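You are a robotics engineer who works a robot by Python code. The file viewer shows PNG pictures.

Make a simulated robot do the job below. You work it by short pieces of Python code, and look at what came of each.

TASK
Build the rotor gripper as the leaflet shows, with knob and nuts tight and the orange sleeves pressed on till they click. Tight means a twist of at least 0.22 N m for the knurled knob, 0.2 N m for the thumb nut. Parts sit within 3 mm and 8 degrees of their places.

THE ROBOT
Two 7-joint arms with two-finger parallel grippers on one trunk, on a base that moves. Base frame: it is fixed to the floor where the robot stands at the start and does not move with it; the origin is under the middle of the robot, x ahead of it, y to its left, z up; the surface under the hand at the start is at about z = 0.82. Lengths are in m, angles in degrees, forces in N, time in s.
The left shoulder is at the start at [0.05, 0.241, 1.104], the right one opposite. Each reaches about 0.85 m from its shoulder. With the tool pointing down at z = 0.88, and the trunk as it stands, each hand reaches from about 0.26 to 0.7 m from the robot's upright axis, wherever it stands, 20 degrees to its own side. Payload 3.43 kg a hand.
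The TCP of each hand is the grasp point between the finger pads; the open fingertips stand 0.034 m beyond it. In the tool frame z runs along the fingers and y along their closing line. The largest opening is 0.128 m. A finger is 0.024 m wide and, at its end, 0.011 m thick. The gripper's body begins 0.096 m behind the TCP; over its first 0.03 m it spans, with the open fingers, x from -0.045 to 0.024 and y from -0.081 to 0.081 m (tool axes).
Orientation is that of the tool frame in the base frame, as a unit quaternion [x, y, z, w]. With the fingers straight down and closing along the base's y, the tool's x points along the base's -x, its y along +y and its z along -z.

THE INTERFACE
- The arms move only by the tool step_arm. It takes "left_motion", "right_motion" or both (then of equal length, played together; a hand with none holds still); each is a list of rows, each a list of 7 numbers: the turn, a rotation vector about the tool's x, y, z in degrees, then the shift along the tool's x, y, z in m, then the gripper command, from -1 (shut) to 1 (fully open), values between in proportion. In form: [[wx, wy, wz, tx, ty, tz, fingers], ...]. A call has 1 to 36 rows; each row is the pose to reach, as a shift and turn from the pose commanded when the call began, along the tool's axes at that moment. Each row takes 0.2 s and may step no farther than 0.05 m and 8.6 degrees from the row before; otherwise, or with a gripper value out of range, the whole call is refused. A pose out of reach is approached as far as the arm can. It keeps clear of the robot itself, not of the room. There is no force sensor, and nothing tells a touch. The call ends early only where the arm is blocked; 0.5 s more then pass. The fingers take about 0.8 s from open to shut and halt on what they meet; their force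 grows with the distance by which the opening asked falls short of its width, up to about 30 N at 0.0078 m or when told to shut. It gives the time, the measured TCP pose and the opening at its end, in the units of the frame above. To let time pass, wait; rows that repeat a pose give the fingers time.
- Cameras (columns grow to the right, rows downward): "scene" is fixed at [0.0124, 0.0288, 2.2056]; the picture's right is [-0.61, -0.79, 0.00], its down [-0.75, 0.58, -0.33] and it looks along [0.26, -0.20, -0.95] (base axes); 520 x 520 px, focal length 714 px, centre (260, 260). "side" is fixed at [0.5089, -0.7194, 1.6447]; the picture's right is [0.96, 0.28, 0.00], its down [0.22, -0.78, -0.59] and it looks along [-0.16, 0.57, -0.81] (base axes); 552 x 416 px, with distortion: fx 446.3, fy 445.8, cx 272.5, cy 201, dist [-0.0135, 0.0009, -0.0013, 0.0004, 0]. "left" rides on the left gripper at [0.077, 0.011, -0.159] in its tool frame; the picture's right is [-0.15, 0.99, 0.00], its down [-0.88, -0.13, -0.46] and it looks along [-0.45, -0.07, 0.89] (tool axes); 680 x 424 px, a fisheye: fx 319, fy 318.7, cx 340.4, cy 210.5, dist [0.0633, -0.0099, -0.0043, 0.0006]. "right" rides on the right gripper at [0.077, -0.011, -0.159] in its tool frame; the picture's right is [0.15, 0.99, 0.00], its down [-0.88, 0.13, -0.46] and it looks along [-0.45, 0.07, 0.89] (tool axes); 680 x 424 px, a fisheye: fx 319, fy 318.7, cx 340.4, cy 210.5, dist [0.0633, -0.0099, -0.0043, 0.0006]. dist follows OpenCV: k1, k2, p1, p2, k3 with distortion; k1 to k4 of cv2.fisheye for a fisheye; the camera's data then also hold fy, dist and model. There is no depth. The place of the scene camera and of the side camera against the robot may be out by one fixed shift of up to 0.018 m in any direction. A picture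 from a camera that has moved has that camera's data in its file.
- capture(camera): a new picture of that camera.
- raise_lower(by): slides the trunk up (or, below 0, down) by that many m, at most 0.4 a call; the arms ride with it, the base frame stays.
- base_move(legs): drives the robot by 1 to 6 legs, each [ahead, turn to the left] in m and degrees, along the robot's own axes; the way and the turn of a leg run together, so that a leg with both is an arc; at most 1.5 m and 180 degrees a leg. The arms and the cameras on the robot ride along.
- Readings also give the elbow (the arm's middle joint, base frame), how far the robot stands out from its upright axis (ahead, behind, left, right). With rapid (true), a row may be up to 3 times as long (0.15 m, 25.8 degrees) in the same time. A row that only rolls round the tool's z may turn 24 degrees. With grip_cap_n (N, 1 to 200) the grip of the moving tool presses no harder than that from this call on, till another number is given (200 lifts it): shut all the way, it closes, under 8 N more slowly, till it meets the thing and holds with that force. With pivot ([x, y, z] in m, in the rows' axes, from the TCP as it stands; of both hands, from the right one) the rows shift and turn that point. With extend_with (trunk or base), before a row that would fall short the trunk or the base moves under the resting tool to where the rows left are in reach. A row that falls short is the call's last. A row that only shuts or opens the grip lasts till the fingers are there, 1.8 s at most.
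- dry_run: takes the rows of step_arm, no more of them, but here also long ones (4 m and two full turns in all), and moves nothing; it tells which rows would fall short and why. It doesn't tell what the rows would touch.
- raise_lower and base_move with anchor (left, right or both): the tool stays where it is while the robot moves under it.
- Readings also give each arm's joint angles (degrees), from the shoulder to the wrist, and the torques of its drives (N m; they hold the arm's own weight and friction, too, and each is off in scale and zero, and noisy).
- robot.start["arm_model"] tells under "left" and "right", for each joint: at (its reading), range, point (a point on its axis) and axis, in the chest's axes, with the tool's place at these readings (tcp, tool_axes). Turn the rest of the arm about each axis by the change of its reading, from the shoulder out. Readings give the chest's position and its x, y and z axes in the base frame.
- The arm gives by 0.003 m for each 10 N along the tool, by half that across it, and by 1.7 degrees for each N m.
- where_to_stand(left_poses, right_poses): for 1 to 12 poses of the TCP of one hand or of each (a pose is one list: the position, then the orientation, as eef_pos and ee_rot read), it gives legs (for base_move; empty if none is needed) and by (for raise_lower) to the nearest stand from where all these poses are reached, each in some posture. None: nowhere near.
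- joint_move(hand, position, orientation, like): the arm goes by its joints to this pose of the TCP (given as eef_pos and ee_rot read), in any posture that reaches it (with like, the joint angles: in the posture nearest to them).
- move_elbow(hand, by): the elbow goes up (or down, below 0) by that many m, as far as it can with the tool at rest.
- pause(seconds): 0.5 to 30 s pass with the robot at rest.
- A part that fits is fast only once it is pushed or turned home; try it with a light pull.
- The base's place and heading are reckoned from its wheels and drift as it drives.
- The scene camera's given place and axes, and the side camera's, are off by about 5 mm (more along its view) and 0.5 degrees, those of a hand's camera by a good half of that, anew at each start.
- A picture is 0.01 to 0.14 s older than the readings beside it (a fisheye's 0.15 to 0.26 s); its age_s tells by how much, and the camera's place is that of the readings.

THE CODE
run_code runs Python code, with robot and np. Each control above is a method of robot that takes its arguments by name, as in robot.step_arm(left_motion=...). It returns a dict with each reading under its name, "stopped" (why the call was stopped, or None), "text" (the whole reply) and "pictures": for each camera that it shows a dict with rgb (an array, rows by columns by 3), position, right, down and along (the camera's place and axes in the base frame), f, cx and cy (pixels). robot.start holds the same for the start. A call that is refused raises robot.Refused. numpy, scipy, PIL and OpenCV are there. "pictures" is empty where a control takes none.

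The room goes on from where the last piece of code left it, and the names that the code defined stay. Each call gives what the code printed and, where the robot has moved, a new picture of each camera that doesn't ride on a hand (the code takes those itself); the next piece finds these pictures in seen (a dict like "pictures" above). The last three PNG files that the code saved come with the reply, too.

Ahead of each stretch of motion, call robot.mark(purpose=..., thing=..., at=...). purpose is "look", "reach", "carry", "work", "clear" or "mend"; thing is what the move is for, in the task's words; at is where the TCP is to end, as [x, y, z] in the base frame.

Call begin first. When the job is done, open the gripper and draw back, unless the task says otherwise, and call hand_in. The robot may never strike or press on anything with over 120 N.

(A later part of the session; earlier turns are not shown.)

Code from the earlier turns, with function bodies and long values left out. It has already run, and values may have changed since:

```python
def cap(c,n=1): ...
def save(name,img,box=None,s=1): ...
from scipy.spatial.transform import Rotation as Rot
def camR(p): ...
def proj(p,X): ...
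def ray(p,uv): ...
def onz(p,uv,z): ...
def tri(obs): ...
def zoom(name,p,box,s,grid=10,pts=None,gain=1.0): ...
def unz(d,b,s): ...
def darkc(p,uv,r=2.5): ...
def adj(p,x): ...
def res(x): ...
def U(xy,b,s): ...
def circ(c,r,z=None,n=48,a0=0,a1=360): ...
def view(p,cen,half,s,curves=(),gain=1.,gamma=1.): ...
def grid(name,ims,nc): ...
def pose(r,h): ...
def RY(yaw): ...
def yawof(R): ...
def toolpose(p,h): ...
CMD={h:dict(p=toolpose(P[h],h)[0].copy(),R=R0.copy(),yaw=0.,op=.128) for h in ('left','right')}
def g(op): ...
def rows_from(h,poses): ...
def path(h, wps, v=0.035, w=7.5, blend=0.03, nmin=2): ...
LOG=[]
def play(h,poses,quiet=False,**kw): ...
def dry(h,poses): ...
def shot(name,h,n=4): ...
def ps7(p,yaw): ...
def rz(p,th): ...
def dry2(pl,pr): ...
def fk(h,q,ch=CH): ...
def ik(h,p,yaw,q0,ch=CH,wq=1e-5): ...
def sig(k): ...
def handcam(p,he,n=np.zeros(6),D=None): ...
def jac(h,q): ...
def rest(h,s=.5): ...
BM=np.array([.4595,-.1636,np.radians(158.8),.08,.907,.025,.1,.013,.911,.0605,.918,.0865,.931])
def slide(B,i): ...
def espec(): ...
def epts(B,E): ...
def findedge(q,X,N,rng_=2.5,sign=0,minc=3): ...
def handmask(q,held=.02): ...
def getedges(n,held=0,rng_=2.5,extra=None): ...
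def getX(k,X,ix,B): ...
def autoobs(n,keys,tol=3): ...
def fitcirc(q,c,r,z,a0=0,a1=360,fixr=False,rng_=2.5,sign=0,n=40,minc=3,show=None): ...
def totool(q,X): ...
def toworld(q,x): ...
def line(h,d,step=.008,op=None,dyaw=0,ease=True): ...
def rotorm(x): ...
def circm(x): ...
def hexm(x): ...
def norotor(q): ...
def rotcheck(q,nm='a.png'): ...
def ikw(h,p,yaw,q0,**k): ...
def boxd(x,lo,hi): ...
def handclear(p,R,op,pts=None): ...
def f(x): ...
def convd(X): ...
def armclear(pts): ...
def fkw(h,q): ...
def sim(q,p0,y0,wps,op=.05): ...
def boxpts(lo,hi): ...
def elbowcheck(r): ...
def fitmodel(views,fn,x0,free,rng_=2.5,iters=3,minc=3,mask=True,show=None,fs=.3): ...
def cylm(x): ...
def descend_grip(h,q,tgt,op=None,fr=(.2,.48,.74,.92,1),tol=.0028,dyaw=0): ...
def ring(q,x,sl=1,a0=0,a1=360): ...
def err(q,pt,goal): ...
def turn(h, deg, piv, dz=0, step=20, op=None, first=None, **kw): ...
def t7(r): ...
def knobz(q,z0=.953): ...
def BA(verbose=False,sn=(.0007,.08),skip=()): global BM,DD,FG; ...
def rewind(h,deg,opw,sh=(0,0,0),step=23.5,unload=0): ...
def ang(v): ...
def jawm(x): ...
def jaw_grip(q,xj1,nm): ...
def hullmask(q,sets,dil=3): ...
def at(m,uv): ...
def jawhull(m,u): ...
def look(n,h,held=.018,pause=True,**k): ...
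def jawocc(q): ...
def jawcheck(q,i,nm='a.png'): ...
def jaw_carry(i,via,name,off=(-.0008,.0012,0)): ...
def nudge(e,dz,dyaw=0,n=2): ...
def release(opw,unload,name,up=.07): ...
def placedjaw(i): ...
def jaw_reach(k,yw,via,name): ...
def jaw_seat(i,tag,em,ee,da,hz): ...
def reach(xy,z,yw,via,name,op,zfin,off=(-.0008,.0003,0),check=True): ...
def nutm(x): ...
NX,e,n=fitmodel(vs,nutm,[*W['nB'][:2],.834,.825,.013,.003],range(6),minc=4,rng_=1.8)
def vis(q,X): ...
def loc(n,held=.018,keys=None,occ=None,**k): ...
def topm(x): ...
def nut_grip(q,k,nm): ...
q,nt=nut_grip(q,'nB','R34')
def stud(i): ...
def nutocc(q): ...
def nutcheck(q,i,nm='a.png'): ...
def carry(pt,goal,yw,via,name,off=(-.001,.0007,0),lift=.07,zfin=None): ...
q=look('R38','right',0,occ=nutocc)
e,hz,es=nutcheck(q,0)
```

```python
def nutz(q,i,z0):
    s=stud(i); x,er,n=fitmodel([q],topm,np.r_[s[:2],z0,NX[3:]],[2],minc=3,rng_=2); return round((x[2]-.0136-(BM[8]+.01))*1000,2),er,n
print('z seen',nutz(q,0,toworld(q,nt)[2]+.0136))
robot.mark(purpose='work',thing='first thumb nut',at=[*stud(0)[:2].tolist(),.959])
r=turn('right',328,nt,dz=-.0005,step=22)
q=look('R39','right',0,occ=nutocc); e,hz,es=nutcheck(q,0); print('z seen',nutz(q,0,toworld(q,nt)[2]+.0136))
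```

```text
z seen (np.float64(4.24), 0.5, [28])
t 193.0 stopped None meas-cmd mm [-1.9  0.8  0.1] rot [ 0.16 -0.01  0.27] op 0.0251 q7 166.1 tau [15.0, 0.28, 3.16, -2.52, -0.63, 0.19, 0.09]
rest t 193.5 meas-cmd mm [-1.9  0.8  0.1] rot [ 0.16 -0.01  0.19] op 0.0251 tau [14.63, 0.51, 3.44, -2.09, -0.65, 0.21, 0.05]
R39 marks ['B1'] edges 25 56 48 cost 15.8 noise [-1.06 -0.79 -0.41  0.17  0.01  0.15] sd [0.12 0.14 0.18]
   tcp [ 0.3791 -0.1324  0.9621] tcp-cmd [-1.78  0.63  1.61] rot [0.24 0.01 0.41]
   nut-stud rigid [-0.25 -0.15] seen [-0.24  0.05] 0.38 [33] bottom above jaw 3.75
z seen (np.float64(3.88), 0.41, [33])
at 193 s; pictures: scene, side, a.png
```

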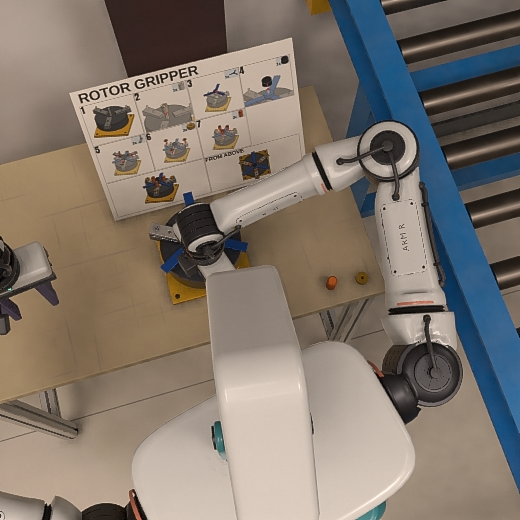

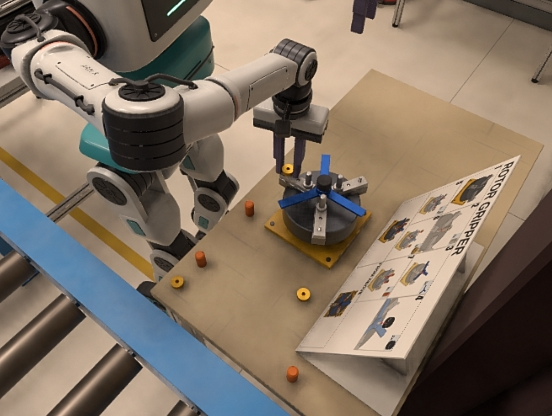

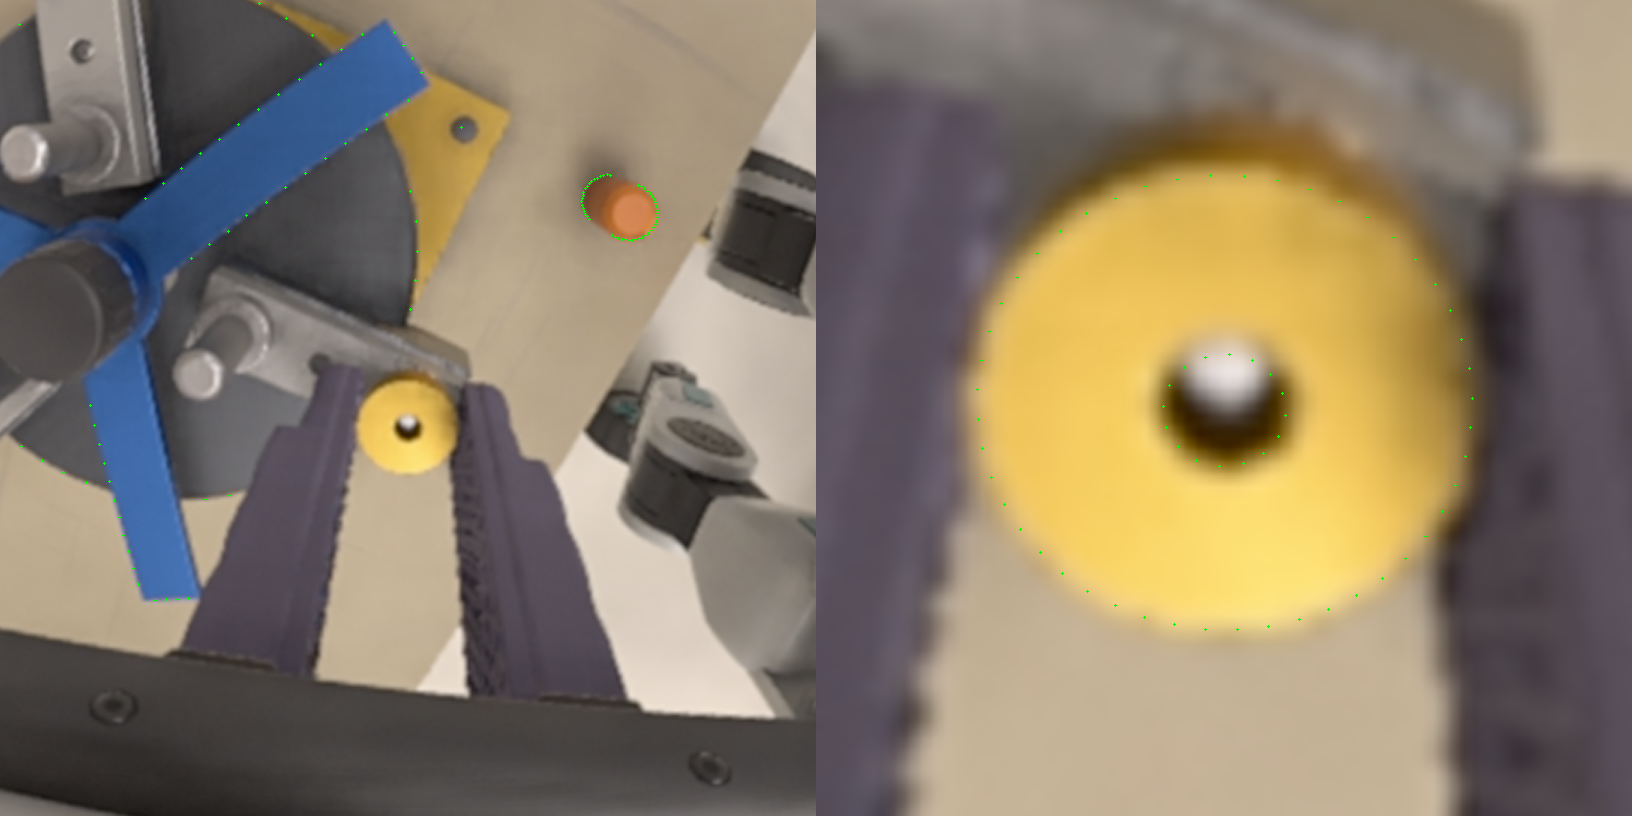

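```python
def stroke(parts,pitch=.001,sh=(0,0,0),unload=0,thr=.14,deg=328,opw=.036):
    r=rewind('right',deg,opw,sh=sh,unload=unload); tot=0
    assert abs(r['right_opening']-.025)<.0015 and r['stopped'] is None
    for d in parts:
        r=turn('right',d,np.zeros(3),dz=pitch*d/360,step=22); tot+=d
        if abs(t7(r))>thr or r['stopped']: return tot,True
    return tot,False
sh=np.r_[stud(0)[:2]-np.array([-.0015,.0007])-CMD['right']['p'][:2],0]; print(sh)
TOT=328
t_,tight=stroke((328,),sh=sh,unload=.002); TOT+=t_
if not tight: t_,tight=stroke((164,164)); TOT+=t_
nt=np.array([0,0,nt[2]])
q=look('R40','right',0,occ=nutocc); e,hz,es=nutcheck(q,0); print('z seen',nutz(q,0,toworld(q,nt)[2]+.0136),TOT,tight)
```

```text
[-0.0002 -0.0005  0.    ]
rewound t 198.3 stopped None meas-cmd mm [-1.8 -0.   0.1] op 0.0251 q [95.7, 26.7, -100.8, 109.4, -87.9, 80.2, -161.2] tau [15.83, 0.86, 4.48, -1.62, -0.63, 0.47, -0.02]
t 201.9 stopped None meas-cmd mm [-1.6  0.4 -1. ] rot [ 0.    0.   -0.13] op 0.0251 q7 166.5 tau [16.85, 0.94, 4.47, -2.3, -0.88, -0.16, 0.05]
rewound t 206.6 stopped None meas-cmd mm [-2.1  0.4 -1.1] op 0.0244 q [96.0, 26.4, -101.6, 109.3, -87.9, 79.6, -160.8] tau [15.62, 0.97, 4.72, -1.95, -0.57, 0.37, -0.02]
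t 208.8 stopped None meas-cmd mm [-2.1  0.3 -2.2] rot [-0.16  0.03 -0.27] op 0.0244 q7 2.9 tau [14.96, 0.34, 4.93, -2.56, -0.76, -0.46, 0.02]
t 210.9 stopped None meas-cmd mm [-2.2  2.  -1.6] rot [0.01 0.16 0.03] op 0.0244 q7 166.3 tau [16.82, 0.21, 4.21, -2.2, -0.71, 0.31, 0.01]
rest t 211.4 meas-cmd mm [-2.2  2.  -1.6] rot [0.01 0.16 0.03] op 0.0244 tau [16.34, 0.64, 4.42, -2.19, -0.66, 0.35, -0.01]
R40 marks ['B1'] edges 26 56 47 cost 16.7 noise [-0.51 -1.38 -0.26  0.07 -0.03  0.17] sd [0.12 0.12 0.18]
   tcp [ 0.3791 -0.1328  0.9605] tcp-cmd [-1.59  0.7  -0.19] rot [0.15 0.08 0.14]
   nut-stud rigid [-0.14  0.1 ] seen [-0.27 -0.02] 0.38 [32] bottom above jaw 2.14
z seen (np.float64(2.03), 0.5, [32]) 984 False
at 211 s; pictures: scene, side, a.png
```

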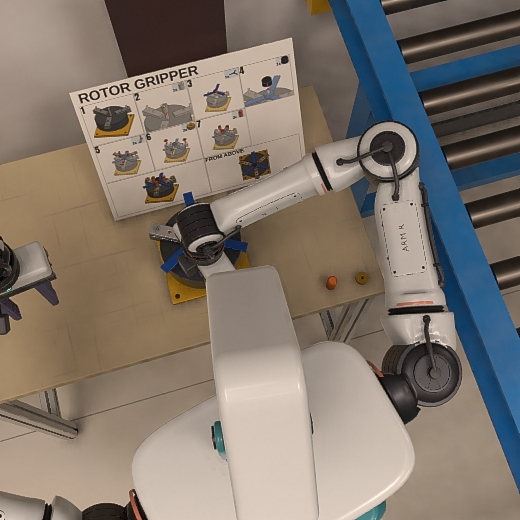

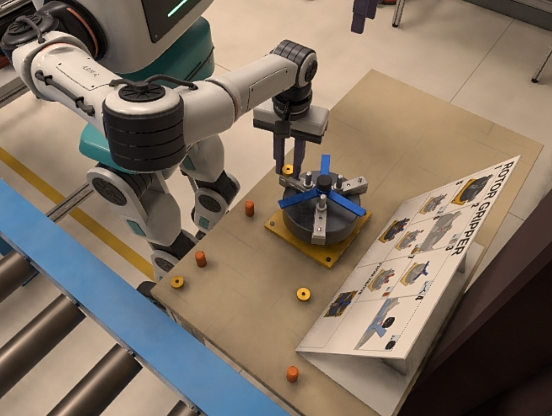

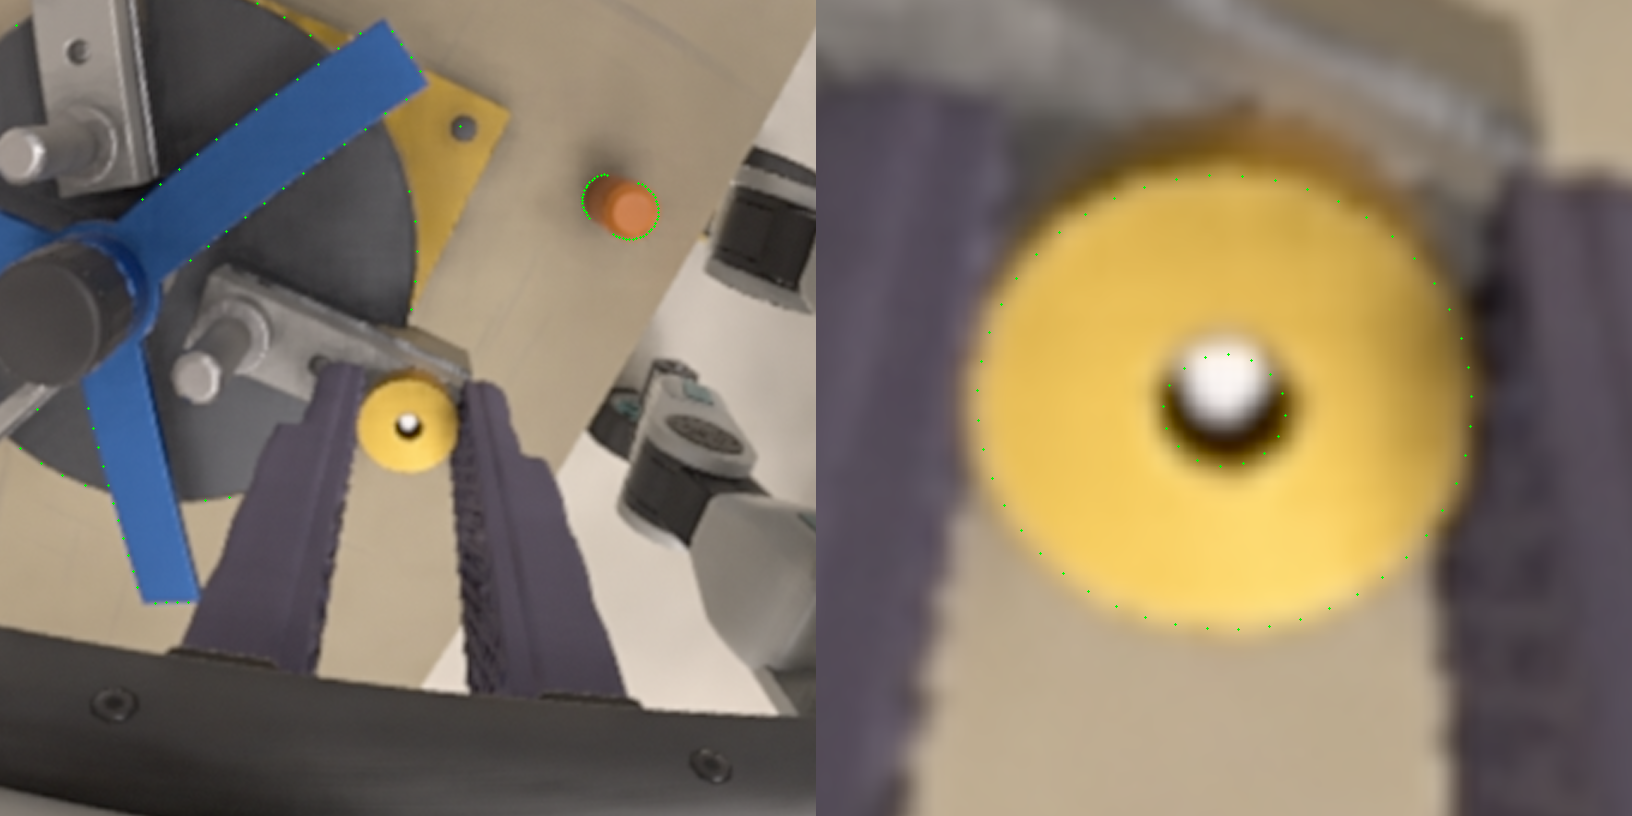

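```python
robot.mark(purpose='work',thing='thumb nut',at=CMD['right']['p'].tolist())
a,tight=stroke((164,82,82)); TOT+=a; print(TOT,tight)
```

```text
rewound t 215.9 stopped None meas-cmd mm [-2.1  1.5 -1.4] op 0.0244 q [96.1, 26.4, -101.4, 109.1, -87.4, 79.9, -161.3] tau [15.79, 0.53, 4.79, -1.68, -0.19, 0.41, -0.04]
t 218.1 stopped None meas-cmd mm [-1.3  0.6  0. ] rot [-0.09 -0.07 -0.2 ] op 0.0244 q7 2.9 tau [16.98, 0.27, 5.1, -2.55, -0.77, -0.23, 0.04]
t 219.4 stopped None meas-cmd mm [-1.6  1.   0. ] rot [-0.13 -0.1  -0.17] op 0.0244 q7 85.0 tau [17.16, 0.79, 4.21, -1.89, -0.68, 0.49, 0.07]
t 220.8 stopped None meas-cmd mm [-2.2  1.3 -0. ] rot [ 0.    0.   -0.21] op 0.0244 q7 166.7 tau [16.77, 0.91, 4.27, -2.42, -0.65, 0.32, 0.04]
1312 False
at 221 s; pictures: scene, side
```

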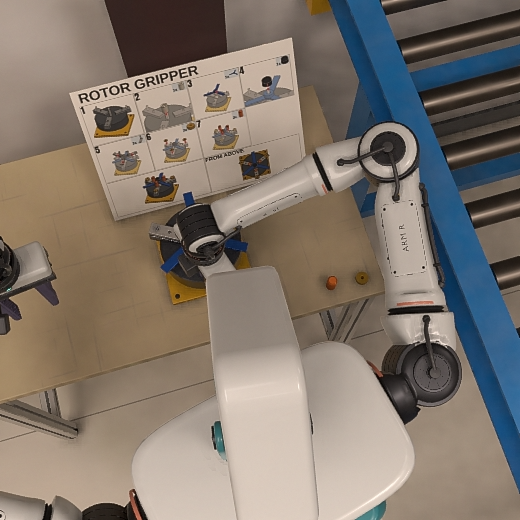

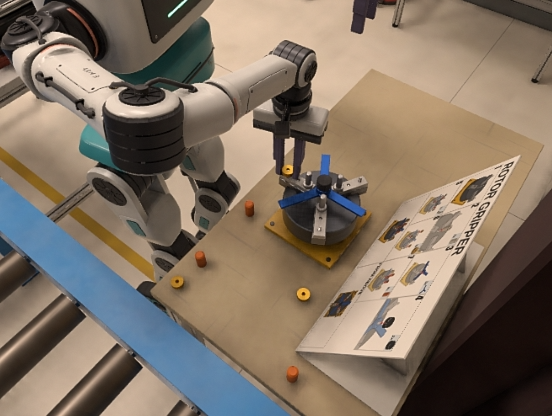

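```python
a,tight=stroke((88,60,60,60,60)); TOT+=a; print(TOT,tight)
```

```text
rewound t 225.1 stopped None meas-cmd mm [-2.2  1.1  0.1] op 0.0247 q [95.6, 26.4, -101.1, 109.4, -88.2, 80.1, -160.9] tau [15.75, 0.35, 4.73, -1.61, -0.45, 0.35, 0.03]
t 226.5 stopped None meas-cmd mm [-2.1  1.   0. ] rot [-0.29 -0.15 -0.19] op 0.0247 q7 -72.6 tau [15.19, 0.15, 5.33, -1.53, -0.2, -0.56, 0.05]
t 227.6 stopped None meas-cmd mm [-2.2  1.  -0.1] rot [-0.16  0.17 -0.13] op 0.0247 q7 -13.1 tau [16.09, 0.04, 4.41, -2.33, -0.53, -0.37, 0.19]
1460 True
at 228 s; pictures: scene, side
```

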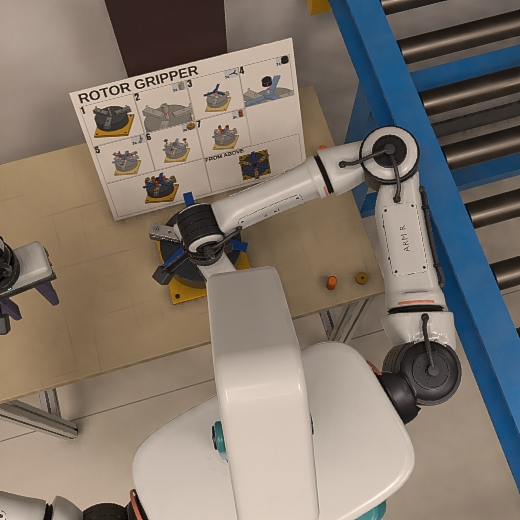

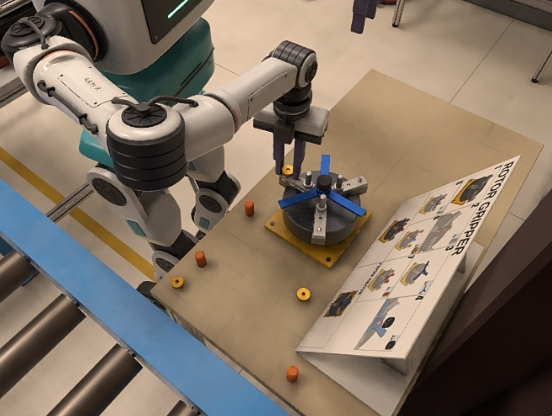

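```python
r=turn('right',12,np.zeros(3),step=12); TOT+=12
print([t7(rest('right')) for _ in range(1)])
```

```text
t 228.1 stopped None meas-cmd mm [-2.7  0.8 -1.5] rot [0.02 0.16 0.15] op 0.0246 q7 -1.5 tau [16.68, 0.25, 5.06, -2.29, -0.43, 0.01, 0.11]
rest t 228.6 meas-cmd mm [-2.7  0.8 -1.5] rot [0.02 0.16 0.15] op 0.0247 tau [16.44, 0.46, 5.08, -1.91, -0.66, 0.03, 0.1]
[0.1]
at 229 s; pictures: scene, side
```

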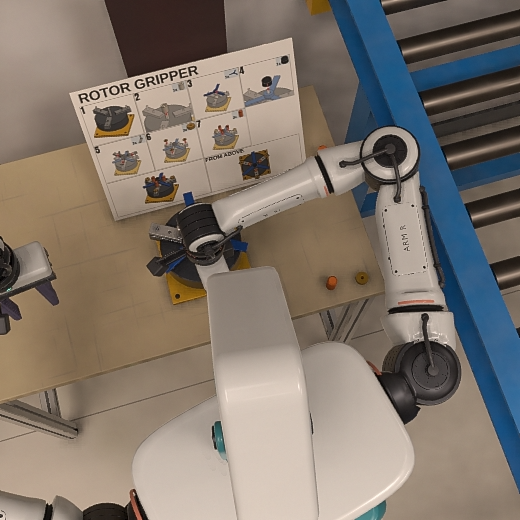

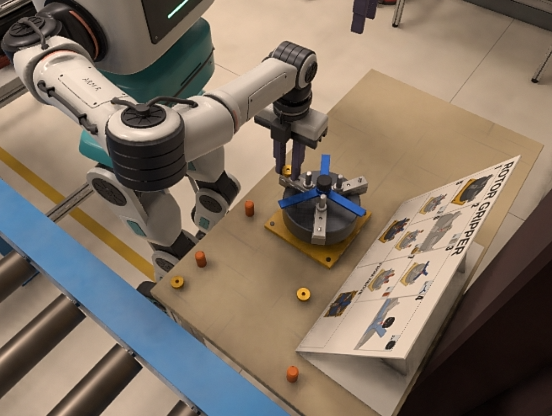

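```python
for h,c,r in LOG:
    if h=='right' and abs(t7(r))>.09: 
        pm,Rm=pose(r,'right')
        print(r['t'],round(c['yaw'],1),r['right_opening'],r['right_joint angles'][6],t7(r),np.round(Rot.from_matrix(Rm@c['R'].T).as_rotvec(degrees=True),2))
q=look('n0t','right',.02,pause=False,occ=nutocc)
print(nutz(q,0,BM[8]+.01+.0136+.001))
grid('a.png',[view(q,stud(0)+[0,0,.93] if stud(0)[2]==0 else stud(0),120,4,[],gamma=.7),view(q,np.r_[stud(0)[:2],.936],40,12,[],gamma=.7)],2)
```

```text
110.7 -96.0 0.0288 -28.6 0.16 [-0.16  0.01  0.25]
111.2 -96.0 0.0288 -28.3 0.17 [-0.09 -0.08 -0.08]
111.9 -106.0 0.0289 -18.9 0.22 [-0.25 -0.05  0.22]
112.7 -116.0 0.0288 -9.3 0.21 [-0.16  0.04  0.42]
113.6 -126.0 0.0289 0.8 0.2 [ 0.16 -0.31  0.26]
114.5 -136.0 0.029 10.9 0.19 [ 0.04 -0.11  0.16]
115.8 -148.0 0.0287 22.3 0.31 [ 0.14 -0.08  0.63]
116.6 -160.0 0.0287 33.9 0.29 [ 0.13 -0.09  0.73]
117.1 -160.0 0.0287 34.1 0.28 [0.11 0.02 0.62]
227.6 -94.0 0.0247 -13.1 0.19 [-0.16  0.17 -0.13]
228.1 -106.0 0.0246 -1.5 0.11 [0.02 0.16 0.15]
228.6 -106.0 0.0247 -1.5 0.1 [0.02 0.16 0.15]
n0t marks ['B2'] edges 10 25 0 cost 2.7 noise [ 0.47  1.29 -0.29  0.   -0.03  0.07] sd [0.19 0.29 0.39]
   tcp [ 0.3787 -0.1326  0.9591] tcp-cmd [-2.01  0.84 -0.21] rot [0.09 0.08 0.2 ]
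(np.float64(0.87), 0.66, [28])
at 229 s; pictures: a.png
```

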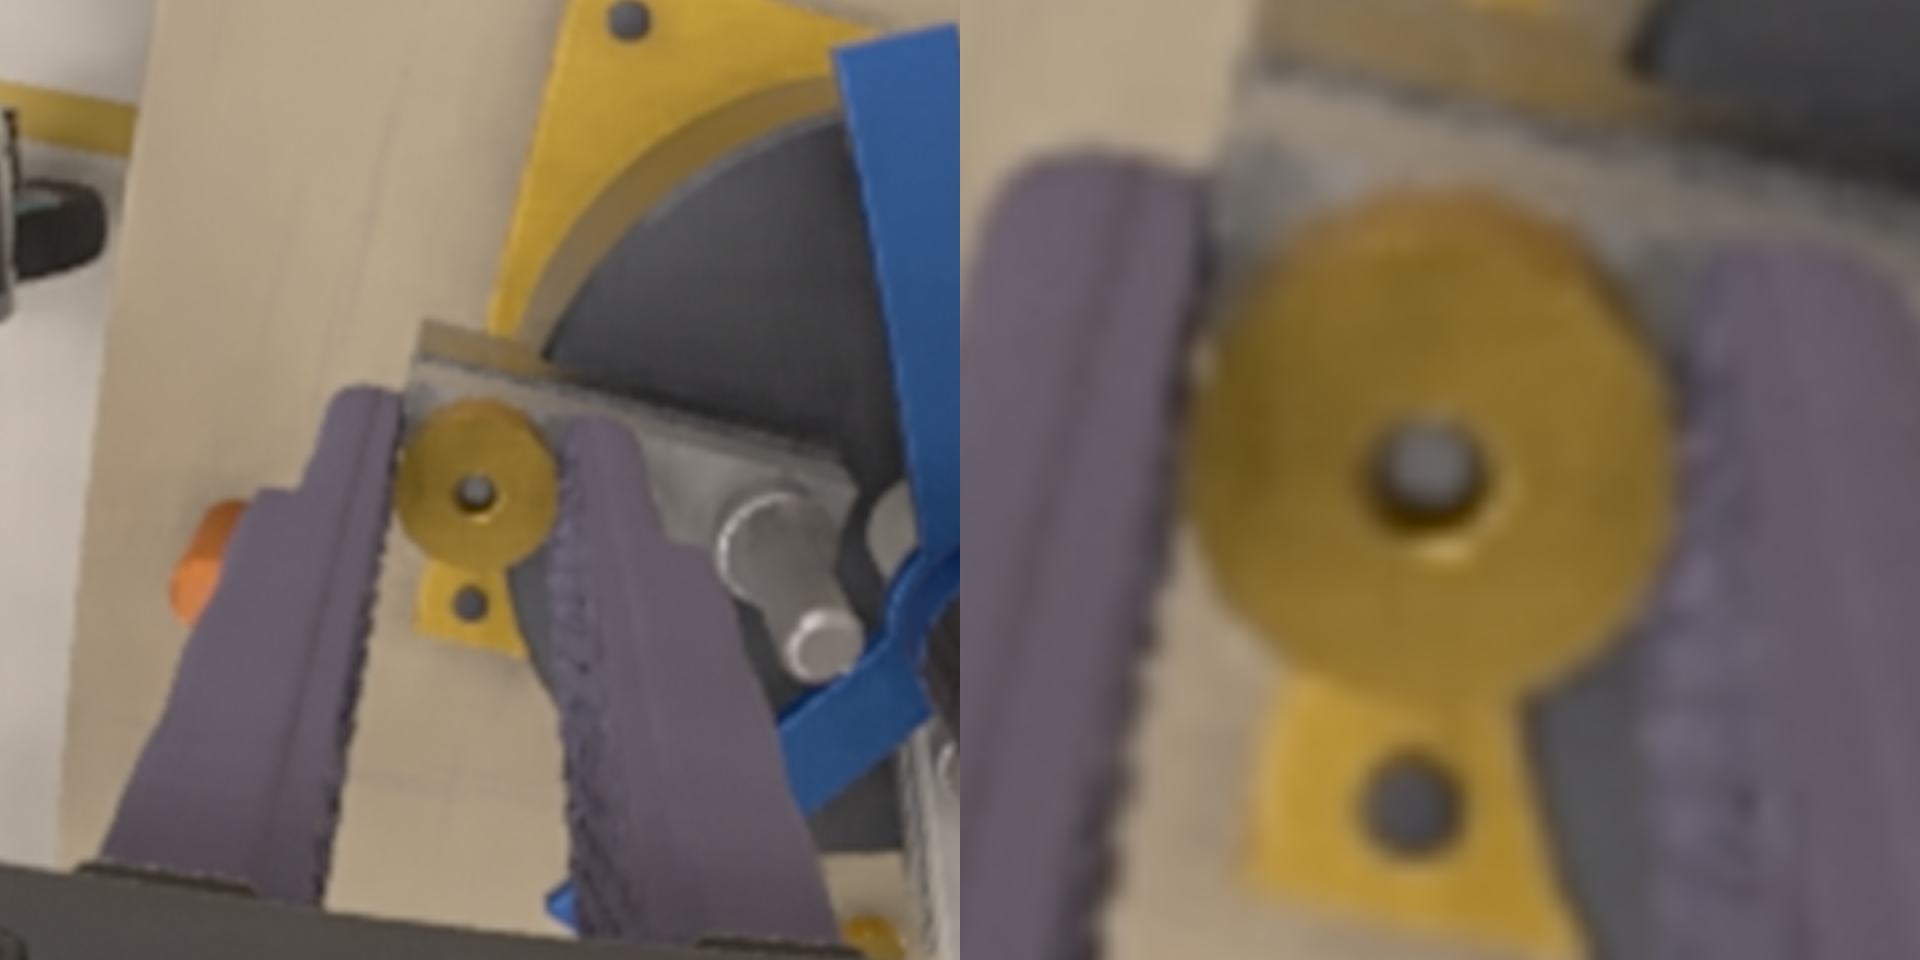

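```python
for k in range(3):
    r=turn('right',20,np.zeros(3),step=10); TOT+=20
    if t7(r)>.25: break
print(TOT)
```

```text
t 229.4 stopped None meas-cmd mm [-0.3  1.2 -1.1] rot [ 0.46 -0.15  0.26] op 0.0246 q7 18.7 tau [16.96, 0.32, 4.8, -2.74, -0.61, 0.18, 0.13]
t 230.2 stopped None meas-cmd mm [-0.4  0.8 -1. ] rot [ 0.25 -0.04  0.33] op 0.0246 q7 38.4 tau [16.58, 0.41, 4.99, -2.31, -0.64, 0.28, 0.19]
t 231.2 stopped None meas-cmd mm [ 0.   0.7 -1.1] rot [0.23 0.03 0.14] op 0.0248 q7 58.4 tau [16.06, 0.89, 4.49, -2.21, -0.4, 0.52, 0.18]
1532
at 231 s; pictures: scene, side
```

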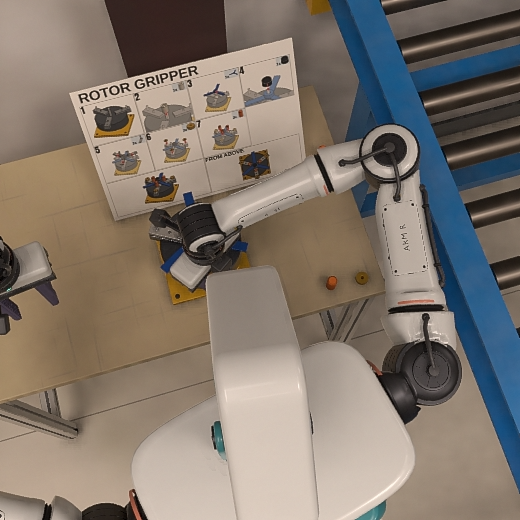

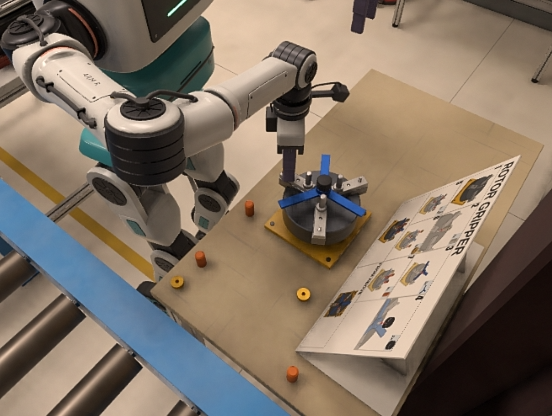

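```python
r=robot.capture(camera='right'); print(list(r.keys())); print(r['text'][:1500])
T=[]
for k in range(12):
    r=robot.capture(camera='right')
    if 'right_joint torques' in r: T.append(r['right_joint torques'])
if T: T=np.array(T); print(T[:,6],T.mean(0),T.std(0))
A=np.array([(r['t'],r['right_joint angles'][6],t7(r)) for h,c,r in LOG if h=='right' and abs(t7(r))<.09])
print(A[:,2].mean(),A[:,2].std(),len(A))
```

```text
['stopped', 'text', 'taken', 'pictures']
taken
0.014247787610619468 0.028246867152923186 113
at 231 s; pictures: none, as the robot has not moved
```

```python
def tavg(n=5,pr=True):
    T=np.array([robot.pause(seconds=.5)['right_joint torques'] for _ in range(n)])
    if pr: print('t7',T[:,6],'mean',T.mean(0).round(3))
    return T.mean(0)
tavg(6)
for h,c,r in LOG[-32:]:
    if h=='right':
        pm,Rm=pose(r,'right')
        print(r['t'],round(c['yaw'],1),r['right_opening'],r['right_joint angles'][6],t7(r),np.round(Rot.from_matrix(Rm@c['R'].T).as_rotvec(degrees=True),2), round(r['right_joint angles'][6]+c['yaw'],1))
```

```text
t7 [0.1  0.08 0.14 0.03 0.1  0.13] mean [16.242  0.888  4.237 -2.07  -0.525  0.558  0.097]
179.0 15.0 0.0459 -135.3 0.02 [ 0.03 -0.23  0.06] -120.3
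180.2 15.0 0.0459 -135.0 0.04 [ 0.03 -0.23  0.06] -120.0
181.3 15.0 0.0251 -135.1 -0.01 [ 0.03 -0.23  0.06] -120.1
181.8 15.0 0.0251 -135.1 -0.03 [ 0.03 -0.23  0.06] -120.1
185.0 54.0 0.0251 -161.0 0.02 [ 0.31 -0.1  -0.25] -107.0
185.5 54.0 0.0251 -161.0 -0.02 [ 0.31 -0.1  -0.25] -107.0
186.1 54.0 0.0251 -161.0 0.01 [ 0.41 -0.05 -0.25] -107.0
186.6 54.0 0.0251 -161.0 0.0 [ 0.41 -0.05 -0.25] -107.0
187.7 54.0 0.0251 -160.9 -0.02 [ 0.41 -0.05 -0.25] -106.9
188.2 54.0 0.0251 -160.9 0.02 [ 0.41 -0.05 -0.25] -106.9
188.9 54.0 0.0251 -161.0 -0.02 [ 0.41 -0.05 -0.25] -107.0
189.4 54.0 0.0251 -161.0 0.0 [ 0.41 -0.05 -0.25] -107.0
193.0 -274.0 0.0251 166.1 0.09 [ 0.16 -0.01  0.27] -107.9
193.5 -274.0 0.0251 166.1 0.05 [ 0.16 -0.01  0.19] -107.9
198.3 54.0 0.0251 -161.2 -0.02 [ 0.21 -0.15  0.16] -107.2
201.9 -274.0 0.0251 166.5 0.05 [ 0.    0.   -0.13] -107.5
206.6 54.0 0.0244 -160.8 -0.02 [ 0.26 -0.25 -0.1 ] -106.8
208.8 -110.0 0.0244 2.9 0.02 [-0.16  0.03 -0.27] -107.1
210.9 -274.0 0.0244 166.3 0.01 [0.01 0.16 0.03] -107.7
211.4 -274.0 0.0244 166.3 -0.01 [0.01 0.16 0.03] -107.7
215.9 54.0 0.0244 -161.3 -0.04 [0.15 0.21 0.16] -107.3
218.1 -110.0 0.0244 2.9 0.04 [-0.09 -0.07 -0.2 ] -107.1
219.4 -192.0 0.0244 85.0 0.07 [-0.13 -0.1  -0.17] -107.0
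220.8 -274.0 0.0244 166.7 0.04 [ 0.    0.   -0.21] -107.3
225.1 54.0 0.0247 -160.9 0.03 [ 0.   -0.26  0.1 ] -106.9
226.5 -34.0 0.0247 -72.6 0.05 [-0.29 -0.15 -0.19] -106.6
227.6 -94.0 0.0247 -13.1 0.19 [-0.16  0.17 -0.13] -107.1
228.1 -106.0 0.0246 -1.5 0.11 [0.02 0.16 0.15] -107.5
228.6 -106.0 0.0247 -1.5 0.1 [0.02 0.16 0.15] -107.5
229.4 -126.0 0.0246 18.7 0.13 [ 0.46 -0.15  0.26] -107.3
230.2 -146.0 0.0246 38.4 0.19 [ 0.25 -0.04  0.33] -107.6
231.2 -166.0 0.0248 58.4 0.18 [0.23 0.03 0.14] -107.6
at 234 s; pictures: scene, side
```

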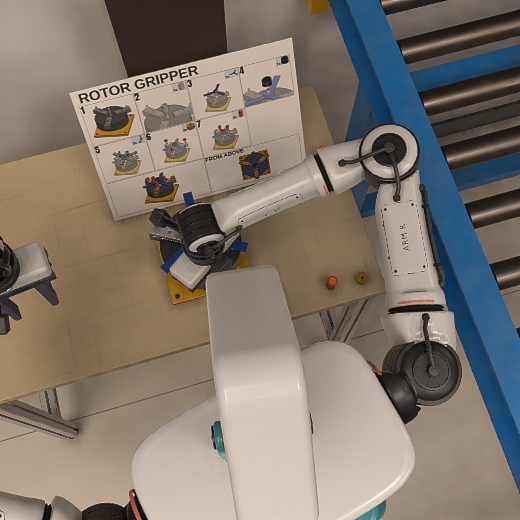

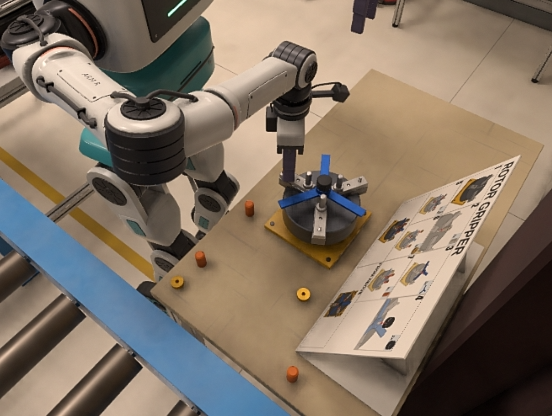

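```python
for k in range(3):
    r=turn('right',35,np.zeros(3),step=12); TOT+=35
    if t7(r)>.27: break
print(TOT); tavg(3)
q=look('n0u','right',.02,pause=False,occ=nutocc)
print(nutz(q,0,BM[8]+.01+.0136+.001))
grid('a.png',[view(q,np.r_[stud(0)[:2],.936],120,4,[],gamma=.7),view(q,np.r_[stud(0)[:2],.936],40,12,[],gamma=.7)],2)
```

```text
t 235.2 stopped None meas-cmd mm [-0.8 -0.1 -2.2] rot [ 0.2  -0.15  0.13] op 0.0248 q7 93.4 tau [15.8, 0.61, 4.37, -0.96, 0.08, 0.17, 0.17]
t 236.4 stopped None meas-cmd mm [-0.6  0.1 -1.4] rot [-0.32 -0.35  0.31] op 0.0249 q7 128.5 tau [16.04, -0.3, 5.02, -1.91, -0.01, -0.35, 0.19]
t 237.5 stopped None meas-cmd mm [-3.   1.6 -1.4] rot [ 0.24 -0.25  0.27] op 0.025 q7 163.6 tau [15.89, 0.56, 4.41, -2.61, -0.43, 0.39, 0.08]
1637
t7 [ 0.16  0.15 -0.01] mean [16.123  0.893  4.343 -2.33  -0.637  0.5    0.1  ]
n0u marks ['B1'] edges 26 56 34 cost 12.0 noise [-0.57  0.91 -0.1   0.11 -0.    0.13] sd [0.11 0.13 0.18]
   tcp [ 0.3789 -0.133   0.9589] tcp-cmd [-1.76  0.44 -0.47] rot [ 0.26 -0.28  0.29]
(np.float64(1.07), 0.47, [32])
at 239 s; pictures: scene, side, a.png
```

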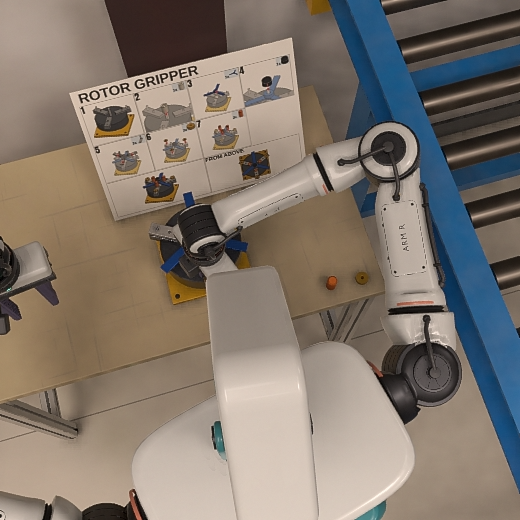

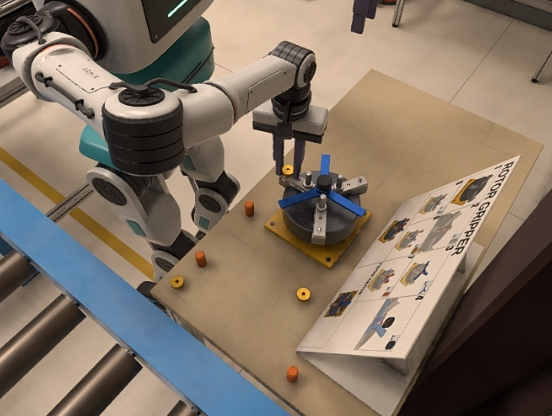

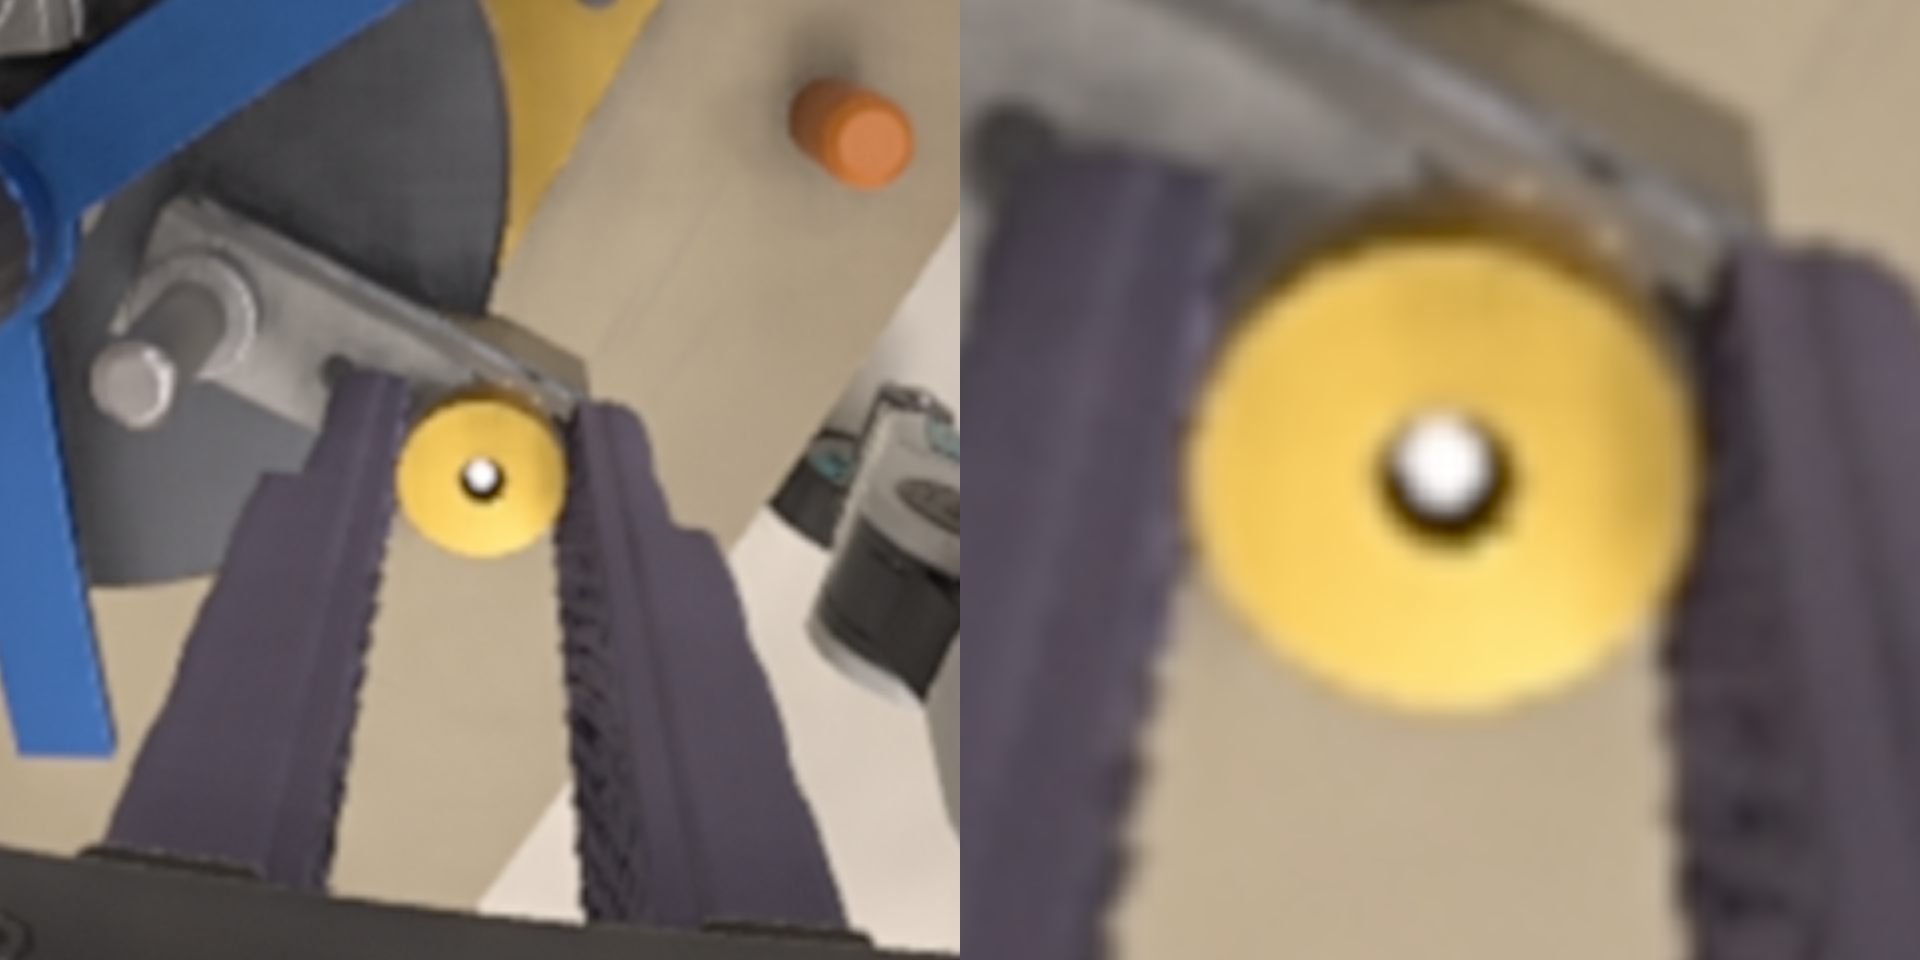

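```python
RR=[robot.pause(seconds=.5) for _ in range(10)]
for h in ('right','left'):
    T=np.array([r[h+'_joint torques'] for r in RR]); print(h,T.mean(0).round(3),T.std(0).round(3)); print(T[:,6])
print([r['right_opening'] for r in RR]); print([r['right_joint angles'][6] for r in RR])
print(RR[-1]['text'])
# knob grip record
for h,c,r in LOG:
    if h=='right' and 95<r['t']<118: print(r['t'],np.round(c['p'],4),round(c['yaw'],1),r['right_opening'],r['right_joint torques'])
```

```text
right [16.424  0.817  4.361 -2.341 -0.618  0.594 -0.002] [0.349 0.119 0.115 0.213 0.142 0.045 0.067]
[-0.05  0.01  0.02  0.1   0.05 -0.1  -0.08 -0.01  0.1  -0.06]
left [11.76  -1.976  5.628 -1.621  0.042 -0.011  0.016] [0.17  0.174 0.132 0.164 0.024 0.015 0.019]
[ 0.05  0.01  0.02  0.03 -0.02  0.01  0.01  0.04  0.01  0.  ]
[0.025, 0.025, 0.025, 0.025, 0.025, 0.025, 0.025, 0.025, 0.025, 0.025]
[163.5, 163.5, 163.5, 163.5, 163.6, 163.6, 163.5, 163.6, 163.6, 163.6]
t: 244.1
left_eef_pos: [0.4584, 0.1381, 1.1491]
left_ee_rot: [0.125, 0.992, 0.001, -0.001]
left_opening: 0.0498
left_joint angles: [119.1, 44.9, -97.4, 101.1, -67.2, 99.2, -128.4]
left_joint torques: [11.69, -2.0, 5.46, -1.44, 0.05, -0.02, 0.0]
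left_elbow: [0.3236, 0.3961, 1.3274]
right_eef_pos: [0.3778, -0.132, 0.9579]
right_ee_rot: [-0.701, 0.713, 0.0, 0.003]
right_opening: 0.025
right_joint angles: [102.8, 24.9, -109.0, 109.5, -83.4, 73.2, 163.6]
right_joint torques: [16.88, 0.84, 4.24, -2.11, -0.63, 0.61, -0.06]
right_elbow: [0.269, -0.4023, 1.2741]
trunk travel left (down, up): [-0.391, 0.01]
robot x, y, heading: [-0.0009, 0.0013, -9.1]
stands out: [0.48, 0.28, 0.511, 0.417]
chest position: [0.0001, 0.0011, 1.2183]
chest axes: [[0.9872, -0.1593, 0.0002], [0.1593, 0.9872, -0.0002], [-0.0002, 0.0002, 1.0]]
98.3 [ 0.4595 -0.1657  0.9862] 36.0 0.0288 [17.59, 0.36, 4.56, -1.12, -0.01, 0.11, -0.02]
100.5 [ 0.4595 -0.1657  0.9857] -128.0 0.0288 [17.74, 1.2, 3.68, -2.09, -0.2, 1.05, 0.07]
101.9 [ 0.4595 -0.1657  0.9854] -210.0 0.0288 [17.2, 1.06, 3.33, -1.24, 0.35, 1.12, 0.04]
103.2 [ 0.4595 -0.1657  0.9851] -292.0 0.0288 [17.16, 0.57, 3.17, -2.64, 0.11, 0.82, 0.03]
103.7 [ 0.4595 -0.1657  0.9851] -292.0 0.0288 [17.05, 0.87, 2.68, -2.85, -0.02, 0.91, 0.01]
108.6 [ 0.4599 -0.165   0.9856] 36.0 0.0289 [17.3, 0.21, 4.83, -1.41, 0.01, 0.19, -0.02]
109.7 [ 0.4599 -0.165   0.9854] -30.0 0.0289 [17.87, 0.21, 4.76, -1.61, 0.11, 0.22, 0.03]
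110.7 [ 0.4599 -0.165   0.9851] -96.0 0.0288 [17.4, 0.6, 3.85, -1.53, 0.24, 0.78, 0.16]
111.2 [ 0.4599 -0.165   0.9851] -96.0 0.0288 [17.36, 0.7, 3.95, -1.29, 0.09, 0.76, 0.17]
111.9 [ 0.4599 -0.165   0.9851] -106.0 0.0289 [17.95, 0.64, 4.29, -1.91, 0.26, 0.15, 0.22]
112.7 [ 0.4599 -0.165   0.9851] -116.0 0.0288 [17.55, 0.51, 4.68, -1.7, 0.22, -0.05, 0.21]
113.6 [ 0.4599 -0.165   0.9851] -126.0 0.0289 [17.16, -0.27, 4.71, -2.26, 0.17, 0.25, 0.2]
114.5 [ 0.4599 -0.165   0.9851] -136.0 0.029 [17.73, -0.16, 4.69, -2.11, 0.21, 0.08, 0.19]
115.8 [ 0.4599 -0.165   0.9851] -148.0 0.0287 [17.75, 0.14, 4.39, -2.32, 0.3, -0.03, 0.31]
116.6 [ 0.4599 -0.165   0.9851] -160.0 0.0287 [18.12, 0.93, 4.18, -2.94, -0.27, 0.18, 0.29]
117.1 [ 0.4599 -0.165   0.9851] -160.0 0.0287 [18.17, 0.67, 4.02, -3.45, -0.57, 0.24, 0.28]
117.9 [ 0.4599 -0.165   0.9851] -160.0 0.0435 [17.66, -0.25, 4.45, -2.07, 0.06, 0.09, 0.06]
at 244 s; pictures: scene, side
```

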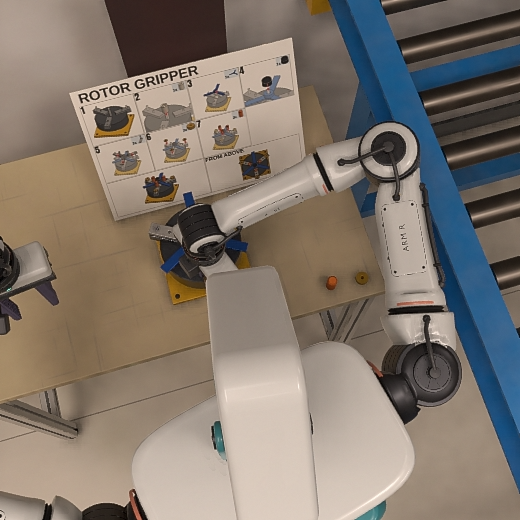

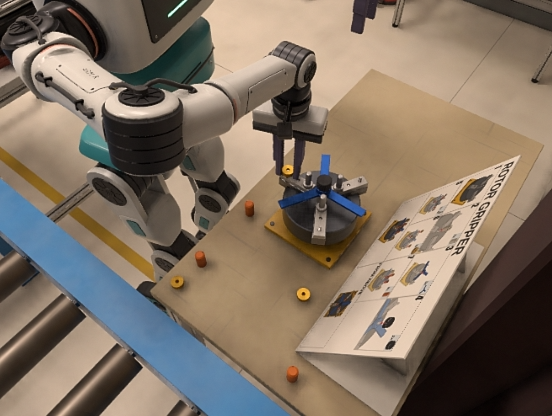

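```python
r=rewind('right',120,.036,sh=(-.0002,0,-.0015))
def chat(n=6):
    T=np.array([robot.pause(seconds=.5)['right_joint torques'] for _ in range(n)]); print('t7',T[:,6],'mean',T.mean(0).round(3),'sd',T.std(0).round(3)); return T
T=chat(5)
q=look('n0v','right',.02,pause=False,occ=nutocc)
print(nutz(q,0,BM[8]+.01+.0136+.001), q['tp'][:2]-stud(0)[:2])
```

```text
rewound t 247.0 stopped None meas-cmd mm [-2.3  1.3 -1.7] op 0.0249 q [98.7, 25.5, -105.4, 109.3, -86.5, 76.5, 43.9] tau [15.99, 0.59, 4.73, -1.64, -0.48, 0.49, 0.01]
t7 [-0.06  0.09 -0.05  0.06 -0.01] mean [16.112  0.696  4.328 -1.904 -0.588  0.548  0.006] sd [0.119 0.184 0.068 0.254 0.141 0.077 0.06 ]
n0v marks ['B2'] edges 27 57 0 cost 8.6 noise [ 0.12 -1.4  -0.02  0.01  0.03  0.14] sd [0.07 0.13 0.21]
   tcp [ 0.3791 -0.1326  0.9569] tcp-cmd [-1.4   0.91 -0.88] rot [-0.03 -0.14  0.41]
(np.float64(1.68), 0.51, [32]) [-0.0001  0.0002]
at 250 s; pictures: scene, side
```

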